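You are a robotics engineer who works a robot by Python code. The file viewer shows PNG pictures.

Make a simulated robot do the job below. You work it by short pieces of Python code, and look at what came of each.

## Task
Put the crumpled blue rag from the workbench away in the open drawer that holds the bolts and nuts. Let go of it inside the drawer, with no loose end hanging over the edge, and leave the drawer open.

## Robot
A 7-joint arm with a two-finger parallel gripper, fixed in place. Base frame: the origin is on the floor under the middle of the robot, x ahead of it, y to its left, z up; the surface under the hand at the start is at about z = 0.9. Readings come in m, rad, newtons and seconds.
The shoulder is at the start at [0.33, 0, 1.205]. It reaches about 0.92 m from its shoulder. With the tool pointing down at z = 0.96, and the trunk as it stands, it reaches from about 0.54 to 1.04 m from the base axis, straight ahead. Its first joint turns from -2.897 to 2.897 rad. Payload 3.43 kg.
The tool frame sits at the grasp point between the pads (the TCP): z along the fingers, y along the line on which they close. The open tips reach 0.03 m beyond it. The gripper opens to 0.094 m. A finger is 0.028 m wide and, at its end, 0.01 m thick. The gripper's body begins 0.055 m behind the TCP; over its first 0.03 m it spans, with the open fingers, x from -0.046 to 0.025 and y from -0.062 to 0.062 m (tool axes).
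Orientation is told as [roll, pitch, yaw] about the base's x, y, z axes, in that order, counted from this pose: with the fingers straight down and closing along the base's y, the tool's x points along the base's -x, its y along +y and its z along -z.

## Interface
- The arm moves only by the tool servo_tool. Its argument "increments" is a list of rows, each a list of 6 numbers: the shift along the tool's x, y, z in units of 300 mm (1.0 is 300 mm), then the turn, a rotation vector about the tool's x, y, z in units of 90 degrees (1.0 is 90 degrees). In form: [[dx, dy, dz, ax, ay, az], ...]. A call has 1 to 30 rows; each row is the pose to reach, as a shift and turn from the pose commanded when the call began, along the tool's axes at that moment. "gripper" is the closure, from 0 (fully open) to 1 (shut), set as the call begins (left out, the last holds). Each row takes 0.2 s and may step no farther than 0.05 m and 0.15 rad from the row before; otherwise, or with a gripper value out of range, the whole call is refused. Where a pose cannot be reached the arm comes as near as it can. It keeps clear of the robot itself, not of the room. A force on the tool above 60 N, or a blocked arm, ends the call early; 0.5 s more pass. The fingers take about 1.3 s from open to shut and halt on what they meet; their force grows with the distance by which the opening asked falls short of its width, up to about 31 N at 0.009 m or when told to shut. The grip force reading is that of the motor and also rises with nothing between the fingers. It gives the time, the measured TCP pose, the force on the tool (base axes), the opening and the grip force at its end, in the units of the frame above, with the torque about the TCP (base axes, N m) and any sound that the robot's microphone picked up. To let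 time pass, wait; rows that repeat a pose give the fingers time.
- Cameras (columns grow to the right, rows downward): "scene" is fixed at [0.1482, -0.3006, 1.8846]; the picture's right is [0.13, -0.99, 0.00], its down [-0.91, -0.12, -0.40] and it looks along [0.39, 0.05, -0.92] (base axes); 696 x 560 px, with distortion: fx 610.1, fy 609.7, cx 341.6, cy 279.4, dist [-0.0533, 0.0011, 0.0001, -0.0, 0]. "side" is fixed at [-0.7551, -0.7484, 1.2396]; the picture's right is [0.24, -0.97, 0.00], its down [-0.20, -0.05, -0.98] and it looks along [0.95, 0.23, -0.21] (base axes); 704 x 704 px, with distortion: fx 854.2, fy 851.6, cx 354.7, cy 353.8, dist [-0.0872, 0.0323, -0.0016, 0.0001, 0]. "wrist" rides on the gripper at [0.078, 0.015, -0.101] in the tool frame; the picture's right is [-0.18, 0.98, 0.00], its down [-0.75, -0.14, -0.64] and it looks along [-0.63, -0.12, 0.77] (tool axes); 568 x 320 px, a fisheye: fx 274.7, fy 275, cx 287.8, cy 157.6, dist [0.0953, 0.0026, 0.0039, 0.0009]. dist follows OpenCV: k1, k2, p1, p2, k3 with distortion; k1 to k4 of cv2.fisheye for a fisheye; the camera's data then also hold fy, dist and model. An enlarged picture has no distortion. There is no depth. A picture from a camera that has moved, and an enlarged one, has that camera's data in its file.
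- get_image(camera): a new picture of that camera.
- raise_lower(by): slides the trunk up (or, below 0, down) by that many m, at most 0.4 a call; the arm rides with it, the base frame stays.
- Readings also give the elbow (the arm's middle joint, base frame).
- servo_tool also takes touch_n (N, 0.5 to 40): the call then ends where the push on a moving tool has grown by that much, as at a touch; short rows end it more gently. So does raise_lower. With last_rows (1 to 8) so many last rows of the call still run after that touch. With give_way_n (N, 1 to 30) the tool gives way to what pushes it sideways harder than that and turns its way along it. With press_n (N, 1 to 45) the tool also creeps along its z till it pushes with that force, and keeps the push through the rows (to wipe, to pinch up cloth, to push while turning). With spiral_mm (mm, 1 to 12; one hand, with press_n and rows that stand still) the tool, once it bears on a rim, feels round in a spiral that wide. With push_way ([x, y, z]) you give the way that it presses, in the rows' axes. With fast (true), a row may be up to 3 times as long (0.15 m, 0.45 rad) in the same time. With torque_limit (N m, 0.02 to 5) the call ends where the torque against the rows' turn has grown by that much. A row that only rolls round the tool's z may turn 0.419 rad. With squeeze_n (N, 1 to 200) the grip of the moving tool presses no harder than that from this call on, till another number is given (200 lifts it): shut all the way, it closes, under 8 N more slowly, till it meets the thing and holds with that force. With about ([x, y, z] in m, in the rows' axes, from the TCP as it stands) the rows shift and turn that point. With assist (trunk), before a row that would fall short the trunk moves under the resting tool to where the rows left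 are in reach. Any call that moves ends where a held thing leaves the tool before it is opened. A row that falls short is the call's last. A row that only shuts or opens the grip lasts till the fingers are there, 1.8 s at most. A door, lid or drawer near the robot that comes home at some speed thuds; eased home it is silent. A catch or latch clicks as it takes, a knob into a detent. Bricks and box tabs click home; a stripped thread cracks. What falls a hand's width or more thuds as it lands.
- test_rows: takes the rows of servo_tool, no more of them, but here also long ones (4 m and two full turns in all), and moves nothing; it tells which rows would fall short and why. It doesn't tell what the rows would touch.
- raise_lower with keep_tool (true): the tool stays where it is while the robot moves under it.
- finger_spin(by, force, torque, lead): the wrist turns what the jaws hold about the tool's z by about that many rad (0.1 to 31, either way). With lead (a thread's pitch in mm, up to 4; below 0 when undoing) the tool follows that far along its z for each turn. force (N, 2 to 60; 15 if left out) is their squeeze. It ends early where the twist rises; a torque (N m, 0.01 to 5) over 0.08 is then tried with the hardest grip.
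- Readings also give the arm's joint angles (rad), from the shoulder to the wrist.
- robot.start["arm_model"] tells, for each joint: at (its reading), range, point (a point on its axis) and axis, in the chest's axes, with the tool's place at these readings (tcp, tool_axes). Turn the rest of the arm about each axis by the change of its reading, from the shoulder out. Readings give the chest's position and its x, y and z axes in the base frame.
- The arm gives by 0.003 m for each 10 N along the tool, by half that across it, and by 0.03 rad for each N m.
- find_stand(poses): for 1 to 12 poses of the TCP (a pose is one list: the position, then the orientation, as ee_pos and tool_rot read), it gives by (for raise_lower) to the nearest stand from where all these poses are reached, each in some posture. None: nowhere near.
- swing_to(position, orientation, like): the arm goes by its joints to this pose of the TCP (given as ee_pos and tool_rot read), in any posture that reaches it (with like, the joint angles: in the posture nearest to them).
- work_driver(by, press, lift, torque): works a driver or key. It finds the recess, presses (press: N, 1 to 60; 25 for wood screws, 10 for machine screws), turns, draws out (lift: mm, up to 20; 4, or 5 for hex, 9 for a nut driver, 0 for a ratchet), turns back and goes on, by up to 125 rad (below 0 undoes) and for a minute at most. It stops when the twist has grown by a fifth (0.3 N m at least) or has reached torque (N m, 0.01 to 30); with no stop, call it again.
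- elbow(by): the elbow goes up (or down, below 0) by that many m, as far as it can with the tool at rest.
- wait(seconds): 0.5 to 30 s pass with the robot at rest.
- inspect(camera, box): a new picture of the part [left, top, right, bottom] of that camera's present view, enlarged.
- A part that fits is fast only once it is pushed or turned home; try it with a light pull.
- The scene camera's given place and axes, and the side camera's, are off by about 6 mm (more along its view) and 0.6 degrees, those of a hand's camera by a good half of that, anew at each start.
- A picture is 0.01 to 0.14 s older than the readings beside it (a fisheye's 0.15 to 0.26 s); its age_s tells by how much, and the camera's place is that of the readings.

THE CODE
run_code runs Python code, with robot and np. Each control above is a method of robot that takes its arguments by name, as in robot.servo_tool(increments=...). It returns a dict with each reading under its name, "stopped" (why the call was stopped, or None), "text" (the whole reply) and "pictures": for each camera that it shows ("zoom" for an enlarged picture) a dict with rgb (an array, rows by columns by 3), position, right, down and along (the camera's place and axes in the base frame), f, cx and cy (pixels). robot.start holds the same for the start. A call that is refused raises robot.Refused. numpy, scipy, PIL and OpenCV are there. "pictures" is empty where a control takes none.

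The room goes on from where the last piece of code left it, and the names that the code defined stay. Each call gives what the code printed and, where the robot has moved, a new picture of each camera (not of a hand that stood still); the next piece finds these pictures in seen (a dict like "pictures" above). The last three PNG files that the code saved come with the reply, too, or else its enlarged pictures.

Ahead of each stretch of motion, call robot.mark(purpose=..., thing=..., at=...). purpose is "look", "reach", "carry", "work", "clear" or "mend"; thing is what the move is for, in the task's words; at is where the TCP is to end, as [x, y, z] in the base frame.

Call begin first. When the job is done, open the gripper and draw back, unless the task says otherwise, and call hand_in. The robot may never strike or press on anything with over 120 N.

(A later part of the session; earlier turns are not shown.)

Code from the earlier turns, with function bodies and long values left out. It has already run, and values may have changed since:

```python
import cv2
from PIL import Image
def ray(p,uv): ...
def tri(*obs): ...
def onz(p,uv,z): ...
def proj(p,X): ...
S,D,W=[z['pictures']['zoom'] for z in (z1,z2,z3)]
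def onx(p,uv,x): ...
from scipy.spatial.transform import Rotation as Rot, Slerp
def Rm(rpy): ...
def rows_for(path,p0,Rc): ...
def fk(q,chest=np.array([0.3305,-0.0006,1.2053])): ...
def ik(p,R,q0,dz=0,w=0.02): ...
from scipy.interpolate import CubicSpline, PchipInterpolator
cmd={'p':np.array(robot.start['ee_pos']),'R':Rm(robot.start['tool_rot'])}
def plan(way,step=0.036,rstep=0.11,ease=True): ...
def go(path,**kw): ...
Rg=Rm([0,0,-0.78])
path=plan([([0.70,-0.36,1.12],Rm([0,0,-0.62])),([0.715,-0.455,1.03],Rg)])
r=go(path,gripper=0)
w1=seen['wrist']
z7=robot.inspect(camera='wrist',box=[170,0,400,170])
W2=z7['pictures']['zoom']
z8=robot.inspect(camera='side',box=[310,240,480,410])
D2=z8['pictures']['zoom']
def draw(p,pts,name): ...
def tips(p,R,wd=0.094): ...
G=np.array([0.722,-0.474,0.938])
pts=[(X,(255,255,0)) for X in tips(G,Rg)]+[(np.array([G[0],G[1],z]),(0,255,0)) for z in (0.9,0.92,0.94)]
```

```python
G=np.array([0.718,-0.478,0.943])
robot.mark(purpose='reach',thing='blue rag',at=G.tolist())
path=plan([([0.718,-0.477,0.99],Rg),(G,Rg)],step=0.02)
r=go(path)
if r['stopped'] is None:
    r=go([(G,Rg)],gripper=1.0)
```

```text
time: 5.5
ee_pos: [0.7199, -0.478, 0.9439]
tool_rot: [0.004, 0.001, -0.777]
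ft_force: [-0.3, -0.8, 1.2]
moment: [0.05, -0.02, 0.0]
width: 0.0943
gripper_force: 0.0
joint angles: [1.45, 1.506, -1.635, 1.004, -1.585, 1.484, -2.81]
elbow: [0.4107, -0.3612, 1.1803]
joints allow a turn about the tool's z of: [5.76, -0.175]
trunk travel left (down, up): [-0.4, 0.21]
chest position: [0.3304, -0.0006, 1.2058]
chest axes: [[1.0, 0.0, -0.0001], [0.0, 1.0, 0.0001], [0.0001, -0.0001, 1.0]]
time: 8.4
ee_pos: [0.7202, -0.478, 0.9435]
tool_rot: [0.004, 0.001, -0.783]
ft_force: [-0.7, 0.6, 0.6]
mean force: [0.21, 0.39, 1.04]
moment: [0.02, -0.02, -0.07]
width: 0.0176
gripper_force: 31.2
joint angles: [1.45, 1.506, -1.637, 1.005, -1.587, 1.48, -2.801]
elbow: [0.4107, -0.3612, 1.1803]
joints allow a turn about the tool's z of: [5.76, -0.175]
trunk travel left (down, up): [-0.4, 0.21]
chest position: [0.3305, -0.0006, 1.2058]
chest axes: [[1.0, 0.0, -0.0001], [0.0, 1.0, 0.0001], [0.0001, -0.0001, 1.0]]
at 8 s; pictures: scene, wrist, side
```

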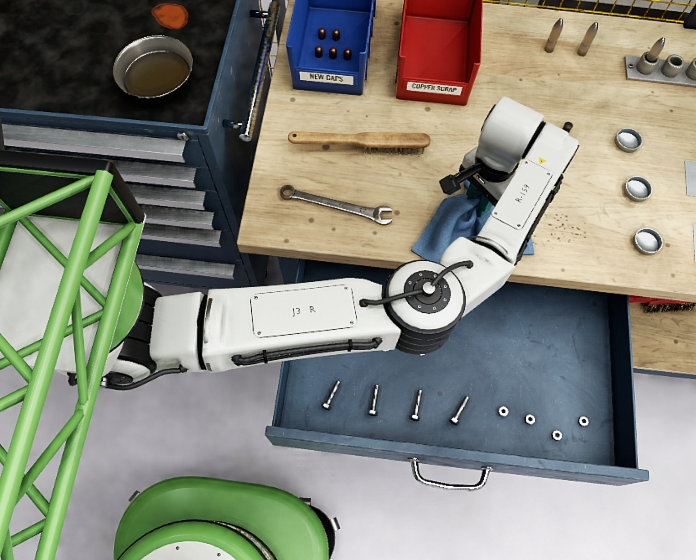

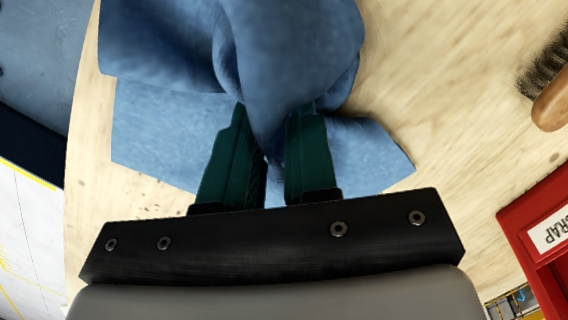

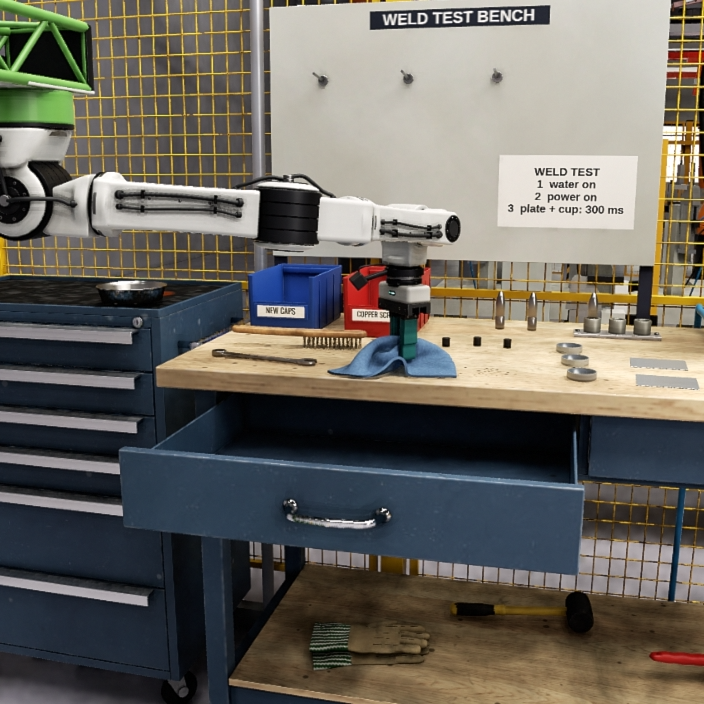

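```python
Rd=Rm([0,0,-1.45])
path=plan([([0.715,-0.48,1.04],Rg),([0.66,-0.515,1.11],Rm([0,0,-0.95])),([0.55,-0.585,1.10],Rm([0,0,-1.3])),([0.495,-0.61,1.05],Rd)],step=0.03)
t=robot.test_rows(increments=rows_for(path,cmd['p'],cmd['R']))['text'];print(len(path),t)
if t.startswith('every'):
    robot.mark(purpose='carry',thing='blue rag',at=[0.495,-0.61,1.05])
    r=go(path)
    z9=robot.inspect(camera='side',box=[380,230,600,500])
```

```text
16 every row is in reach
time: 12.0
ee_pos: [0.4969, -0.612, 1.0499]
tool_rot: [0.003, 0.002, -1.445]
ft_force: [-0.2, -0.3, 0.1]
moment: [-0.03, 0.04, 0.25]
width: 0.0165
gripper_force: 28.9
joint angles: [1.824, 1.655, -1.578, 0.906, -1.496, 1.616, -2.615]
elbow: [0.2739, -0.368, 1.2336]
joints allow a turn about the tool's z of: [5.585, -0.349]
trunk travel left (down, up): [-0.4, 0.21]
chest position: [0.3305, -0.0006, 1.2058]
chest axes: [[1.0, 0.0, -0.0001], [0.0, 1.0, 0.0001], [0.0001, -0.0001, 1.0]]
at 12 s; pictures: scene, wrist, side, 031_zoom.png
```

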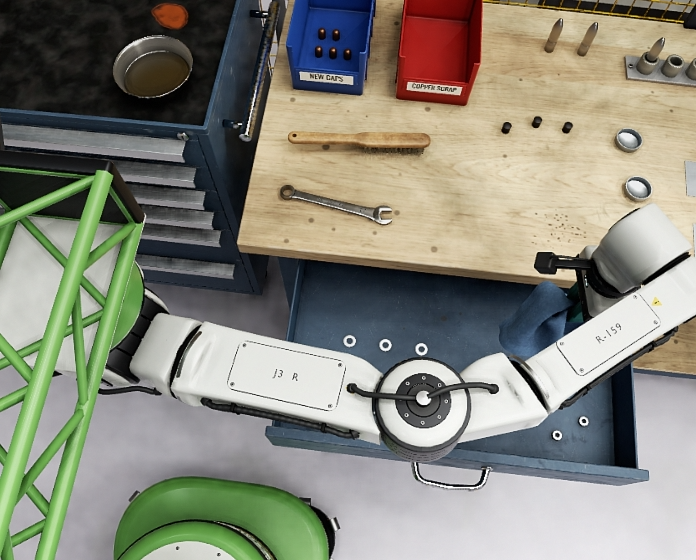

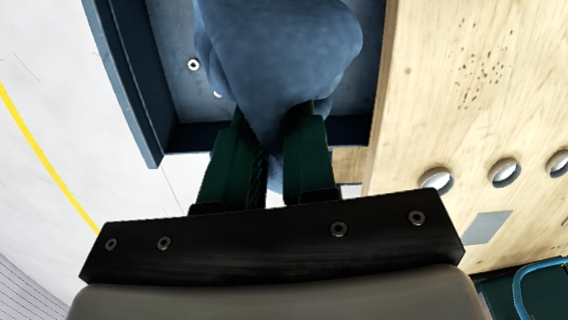

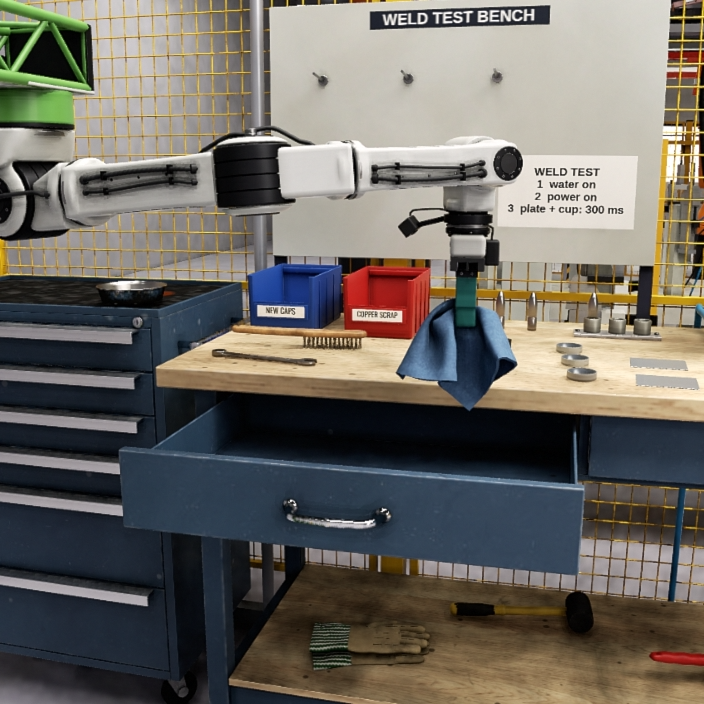

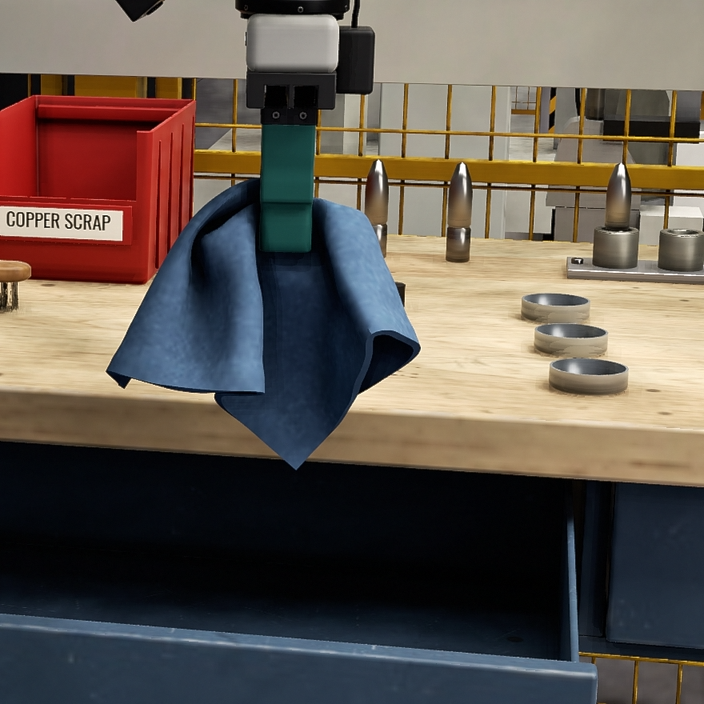

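```python
w2=seen['wrist'];D3=z9['pictures']['zoom'];sc2=seen['scene']
print('bench edge',[onz(w2,uv,0.901) for uv in [(397,5),(386,90),(368,190)]], [onz(w1,uv,0.901) for uv in [(147,5),(120,85),(99,165)]])
print('drawer front inner top',[onz(w2,uv,0.85) for uv in [(100,5),(163,152)]])
print('right wall top',[onz(w2,uv,0.84) for uv in [(170,153),(350,146)]])
print('nut4',tri((w2,(193,64)),(w1,(34,62))),onz(w2,(193,64),0.743))
print('nuts from w1',[onz(w1,uv,0.743) for uv in [(36,6),(21,28),(34,62)]])
for z in (0.95,0.98,1.0):print('skirt',z,onz(w2,(362,40),z),onz(w2,(195,35),z))
for x in (0.43,0.46,0.49):print('B tip',onx(D3,(298,469),x),'C',onx(D3,(107,372),x),'r',onx(D3,(420,347),x))
print('C',tri((D3,(107,372)),(sc2,(499,335))))
z10=robot.inspect(camera='scene',box=[470,230,650,400])
z11=robot.inspect(camera='wrist',box=[130,0,420,220])
```

```text
bench edge [array([ 0.5924, -0.5739,  0.901 ]), array([ 0.5918, -0.6583,  0.901 ]), array([ 0.5908, -0.8051,  0.901 ])] [array([ 0.5933, -0.4804,  0.901 ]), array([ 0.5942, -0.5665,  0.901 ]), array([ 0.5934, -0.6948,  0.901 ])]
drawer front inner top [array([ 0.2883, -0.55  ,  0.85  ]), array([ 0.3013, -0.7618,  0.85  ])]
right wall top [array([ 0.3057, -0.7721,  0.84  ]), array([ 0.5741, -0.7762,  0.84  ])]
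nut4 (array([ 0.3864, -0.6703,  0.7961]), [0.0289, 0.0289]) [ 0.3415 -0.6726  0.743 ]
nuts from w1 [array([ 0.362 , -0.6282,  0.743 ]), array([ 0.3369, -0.6793,  0.743 ]), array([ 0.3712, -0.7308,  0.743 ])]
skirt 0.95 [ 0.5499 -0.5921  0.95  ] [ 0.4279 -0.5799  0.95  ]
skirt 0.98 [ 0.5422 -0.5833  0.98  ] [ 0.4384 -0.573   0.98  ]
skirt 1.0 [ 0.5371 -0.5775  1.    ] [ 0.4455 -0.5684  1.    ]
B tip [ 0.43   -0.6274  0.9032] C [ 0.43   -0.5187  0.9525] r [ 0.43   -0.6914  0.9762]
B tip [ 0.46   -0.6244  0.8947] C [ 0.46   -0.5129  0.9452] r [ 0.46   -0.6899  0.9696]
B tip [ 0.49   -0.6213  0.8862] C [ 0.49   -0.5071  0.9379] r [ 0.49   -0.6885  0.9629]
C (array([ 0.4859, -0.5113,  0.9402]), [0.0035, 0.0035])
at 13 s; pictures: 033_zoom.png, 034_zoom.png
```

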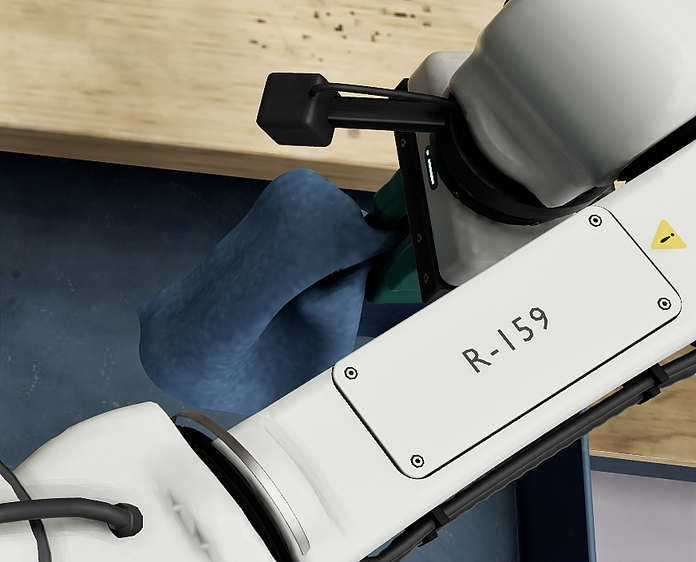

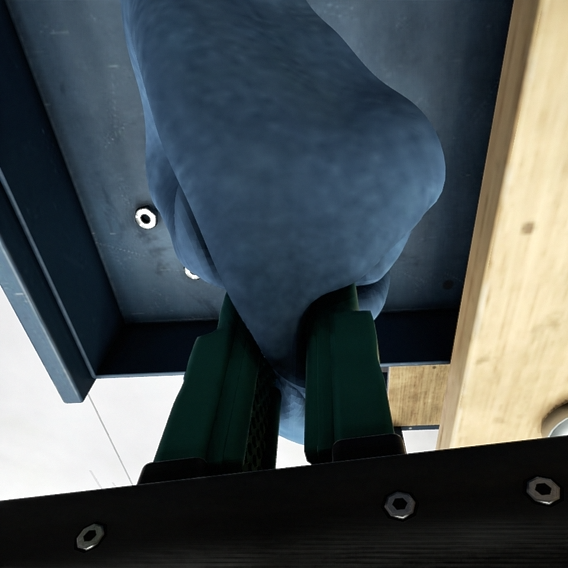

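```python
def Rt(yaw,t): return Rot.from_euler('y',-t).as_matrix()@Rm([0,0,yaw])
Rp=Rt(-1.55,0.2);Pp=np.array([0.518,-0.603,0.80])
path=plan([([0.497,-0.606,0.96],Rt(-1.52,0.1)),([0.514,-0.603,0.88],Rp),(Pp,Rp)],step=0.022)
t=robot.test_rows(increments=rows_for(path,cmd['p'],cmd['R']))['text'];print(len(path),t)
print('max body x',max((p+R@np.array([a,0.062,b]))[0] for p,R in path for a in(-0.046,0.025) for b in(-0.055,-0.085)))
if t.startswith('every'):
    robot.mark(purpose='carry',thing='blue rag',at=Pp.tolist())
    r=go(path)
    z12=robot.inspect(camera='side',box=[380,300,600,520])
```

```text
14 every row is in reach
max body x 0.5687616697751917
time: 16.7
ee_pos: [0.5184, -0.6033, 0.8016]
tool_rot: [0.201, -0.004, -1.552]
ft_force: [-0.5, 0.9, 2.7]
moment: [-0.05, 0.14, 0.17]
width: 0.0162
gripper_force: 27.8
joint angles: [1.812, 1.251, -1.641, 0.778, -1.571, 1.192, -2.644]
elbow: [0.2833, -0.3505, 1.0837]
joints allow a turn about the tool's z of: [5.585, -0.349]
trunk travel left (down, up): [-0.4, 0.21]
chest position: [0.3304, -0.0001, 1.2064]
chest axes: [[1.0, 0.0, 0.0], [0.0, 1.0, 0.0001], [0.0, -0.0001, 1.0]]
at 17 s; pictures: scene, wrist, side, 037_zoom.png
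```

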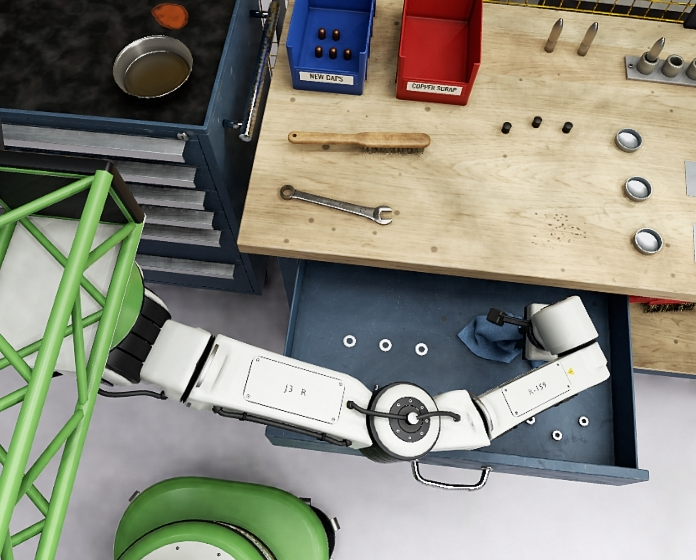

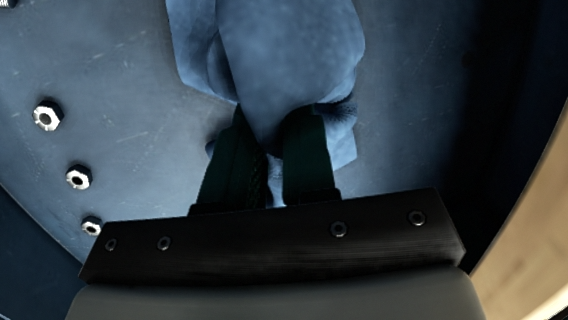

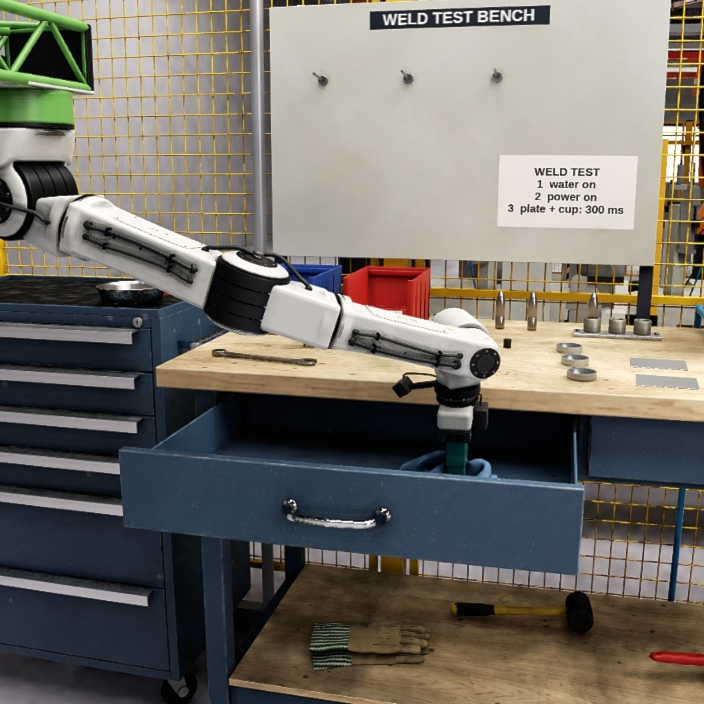

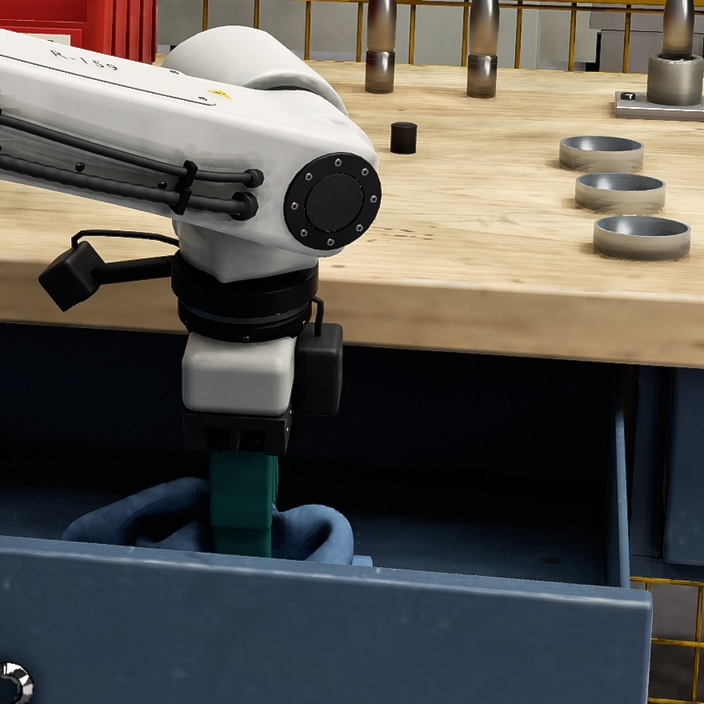

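```python
Pe=Pp-Rp[:,2]*0.24
robot.mark(purpose='clear',thing='blue rag',at=Pe.round(3).tolist())
r=go([(Pp,Rp)],gripper=0.0)
path=plan([(Pe,Rp)],step=0.028)
t=robot.test_rows(increments=rows_for(path,cmd['p'],cmd['R']))['text'];print(len(path),t)
if t.startswith('every') and r['width']>0.08:
    r=go(path)
    z13=robot.inspect(camera='side',box=[360,330,620,590])
    z14=robot.inspect(camera='scene',box=[400,250,670,500])
```

```text
time: 18.0
ee_pos: [0.5194, -0.6003, 0.7998]
tool_rot: [0.198, -0.007, -1.547]
ft_force: [-0.3, 0.6, 0.7]
mean force: [-0.21, 0.07, 1.36]
moment: [-0.04, -0.01, 0.02]
width: 0.094
gripper_force: 0.0
joint angles: [1.81, 1.25, -1.642, 0.778, -1.574, 1.19, -2.649]
elbow: [0.2833, -0.3505, 1.0837]
joints allow a turn about the tool's z of: [5.585, -0.349]
trunk travel left (down, up): [-0.4, 0.21]
chest position: [0.3305, -0.0002, 1.2063]
chest axes: [[1.0, 0.0, -0.0001], [0.0, 1.0, 0.0001], [0.0001, -0.0001, 1.0]]
11 every row is in reach
time: 20.6
ee_pos: [0.4716, -0.6039, 1.0374]
tool_rot: [0.197, -0.006, -1.547]
ft_force: [0.3, -0.7, 0.4]
moment: [-0.02, 0.03, 0.0]
width: 0.094
gripper_force: 0.0
joint angles: [1.983, 1.592, -1.51, 1.044, -1.426, 1.517, -2.532]
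elbow: [0.2153, -0.3543, 1.2076]
joints allow a turn about the tool's z of: [5.585, -0.349]
trunk travel left (down, up): [-0.4, 0.21]
chest position: [0.3299, -0.0009, 1.1992]
chest axes: [[1.0, 0.0, -0.0001], [0.0, 1.0, 0.0001], [0.0001, -0.0001, 1.0]]
at 21 s; pictures: scene, wrist, side, 042_zoom.png, 043_zoom.png
```

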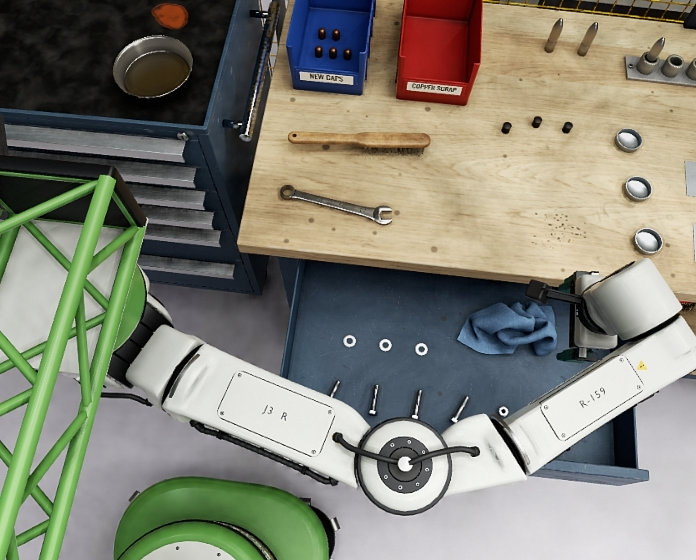

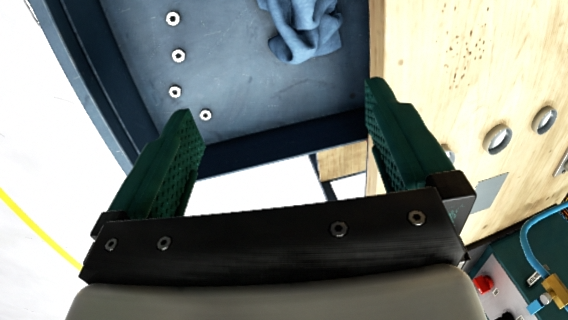

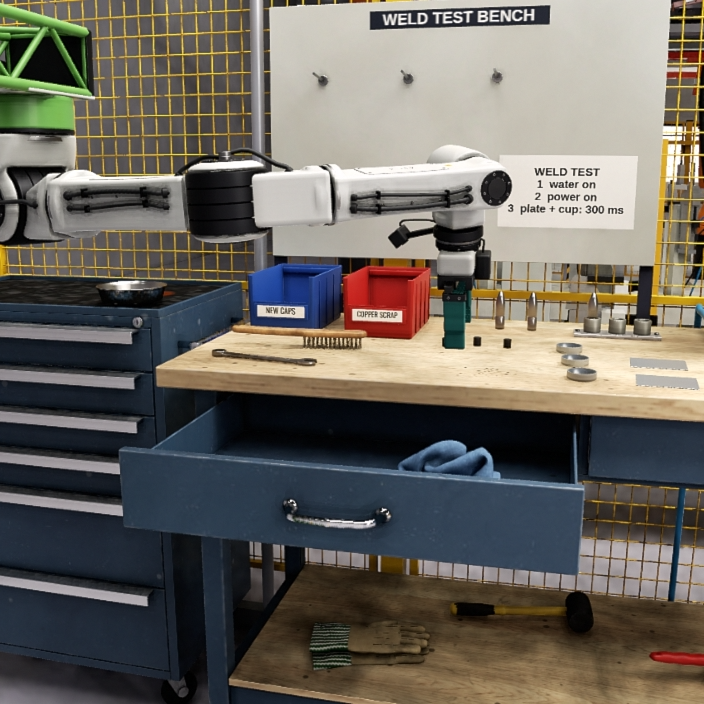

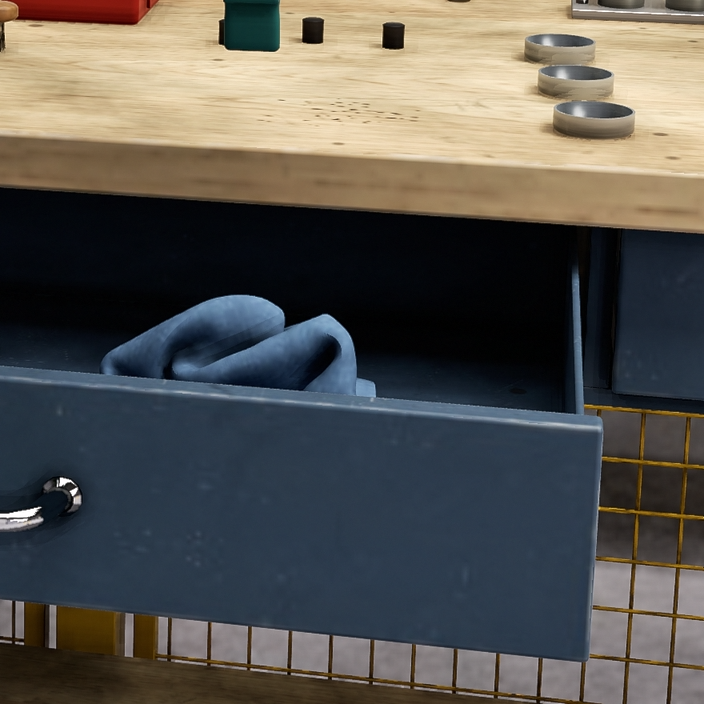

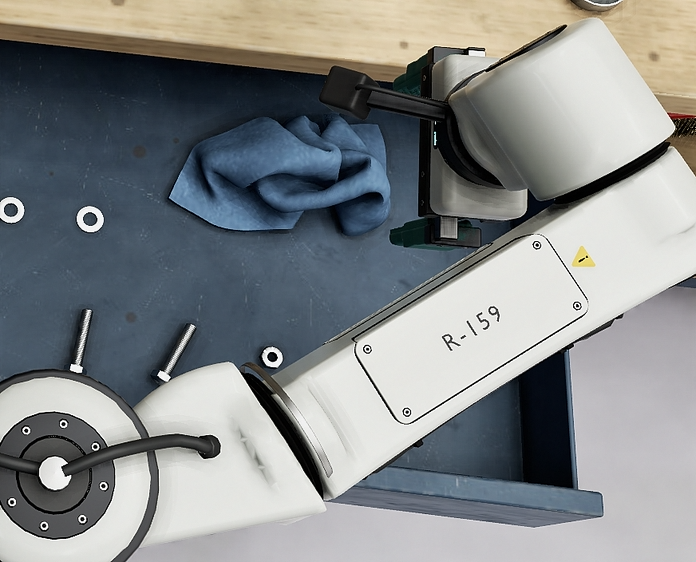

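```python
D4=z13['pictures']['zoom']
print('rag top',[onx(D4,(240,295),x) for x in (0.49,0.52,0.55)])
print('nuts',[onz(seen['wrist'],uv,0.743) for uv in [(172,18),(178,55),(175,91),(206,115)]])
```

```text
rag top [array([ 0.49  , -0.5918,  0.8367]), array([ 0.52 , -0.588,  0.827]), array([ 0.55  , -0.5843,  0.8173])]
nuts [array([ 0.3751, -0.5704,  0.743 ]), array([ 0.3659, -0.6222,  0.743 ]), array([ 0.342 , -0.6737,  0.743 ]), array([ 0.3742, -0.7271,  0.743 ])]
at 21 s; pictures: none, as the robot has not moved
```

Request:
hand_in()

```text
Handed in.
```

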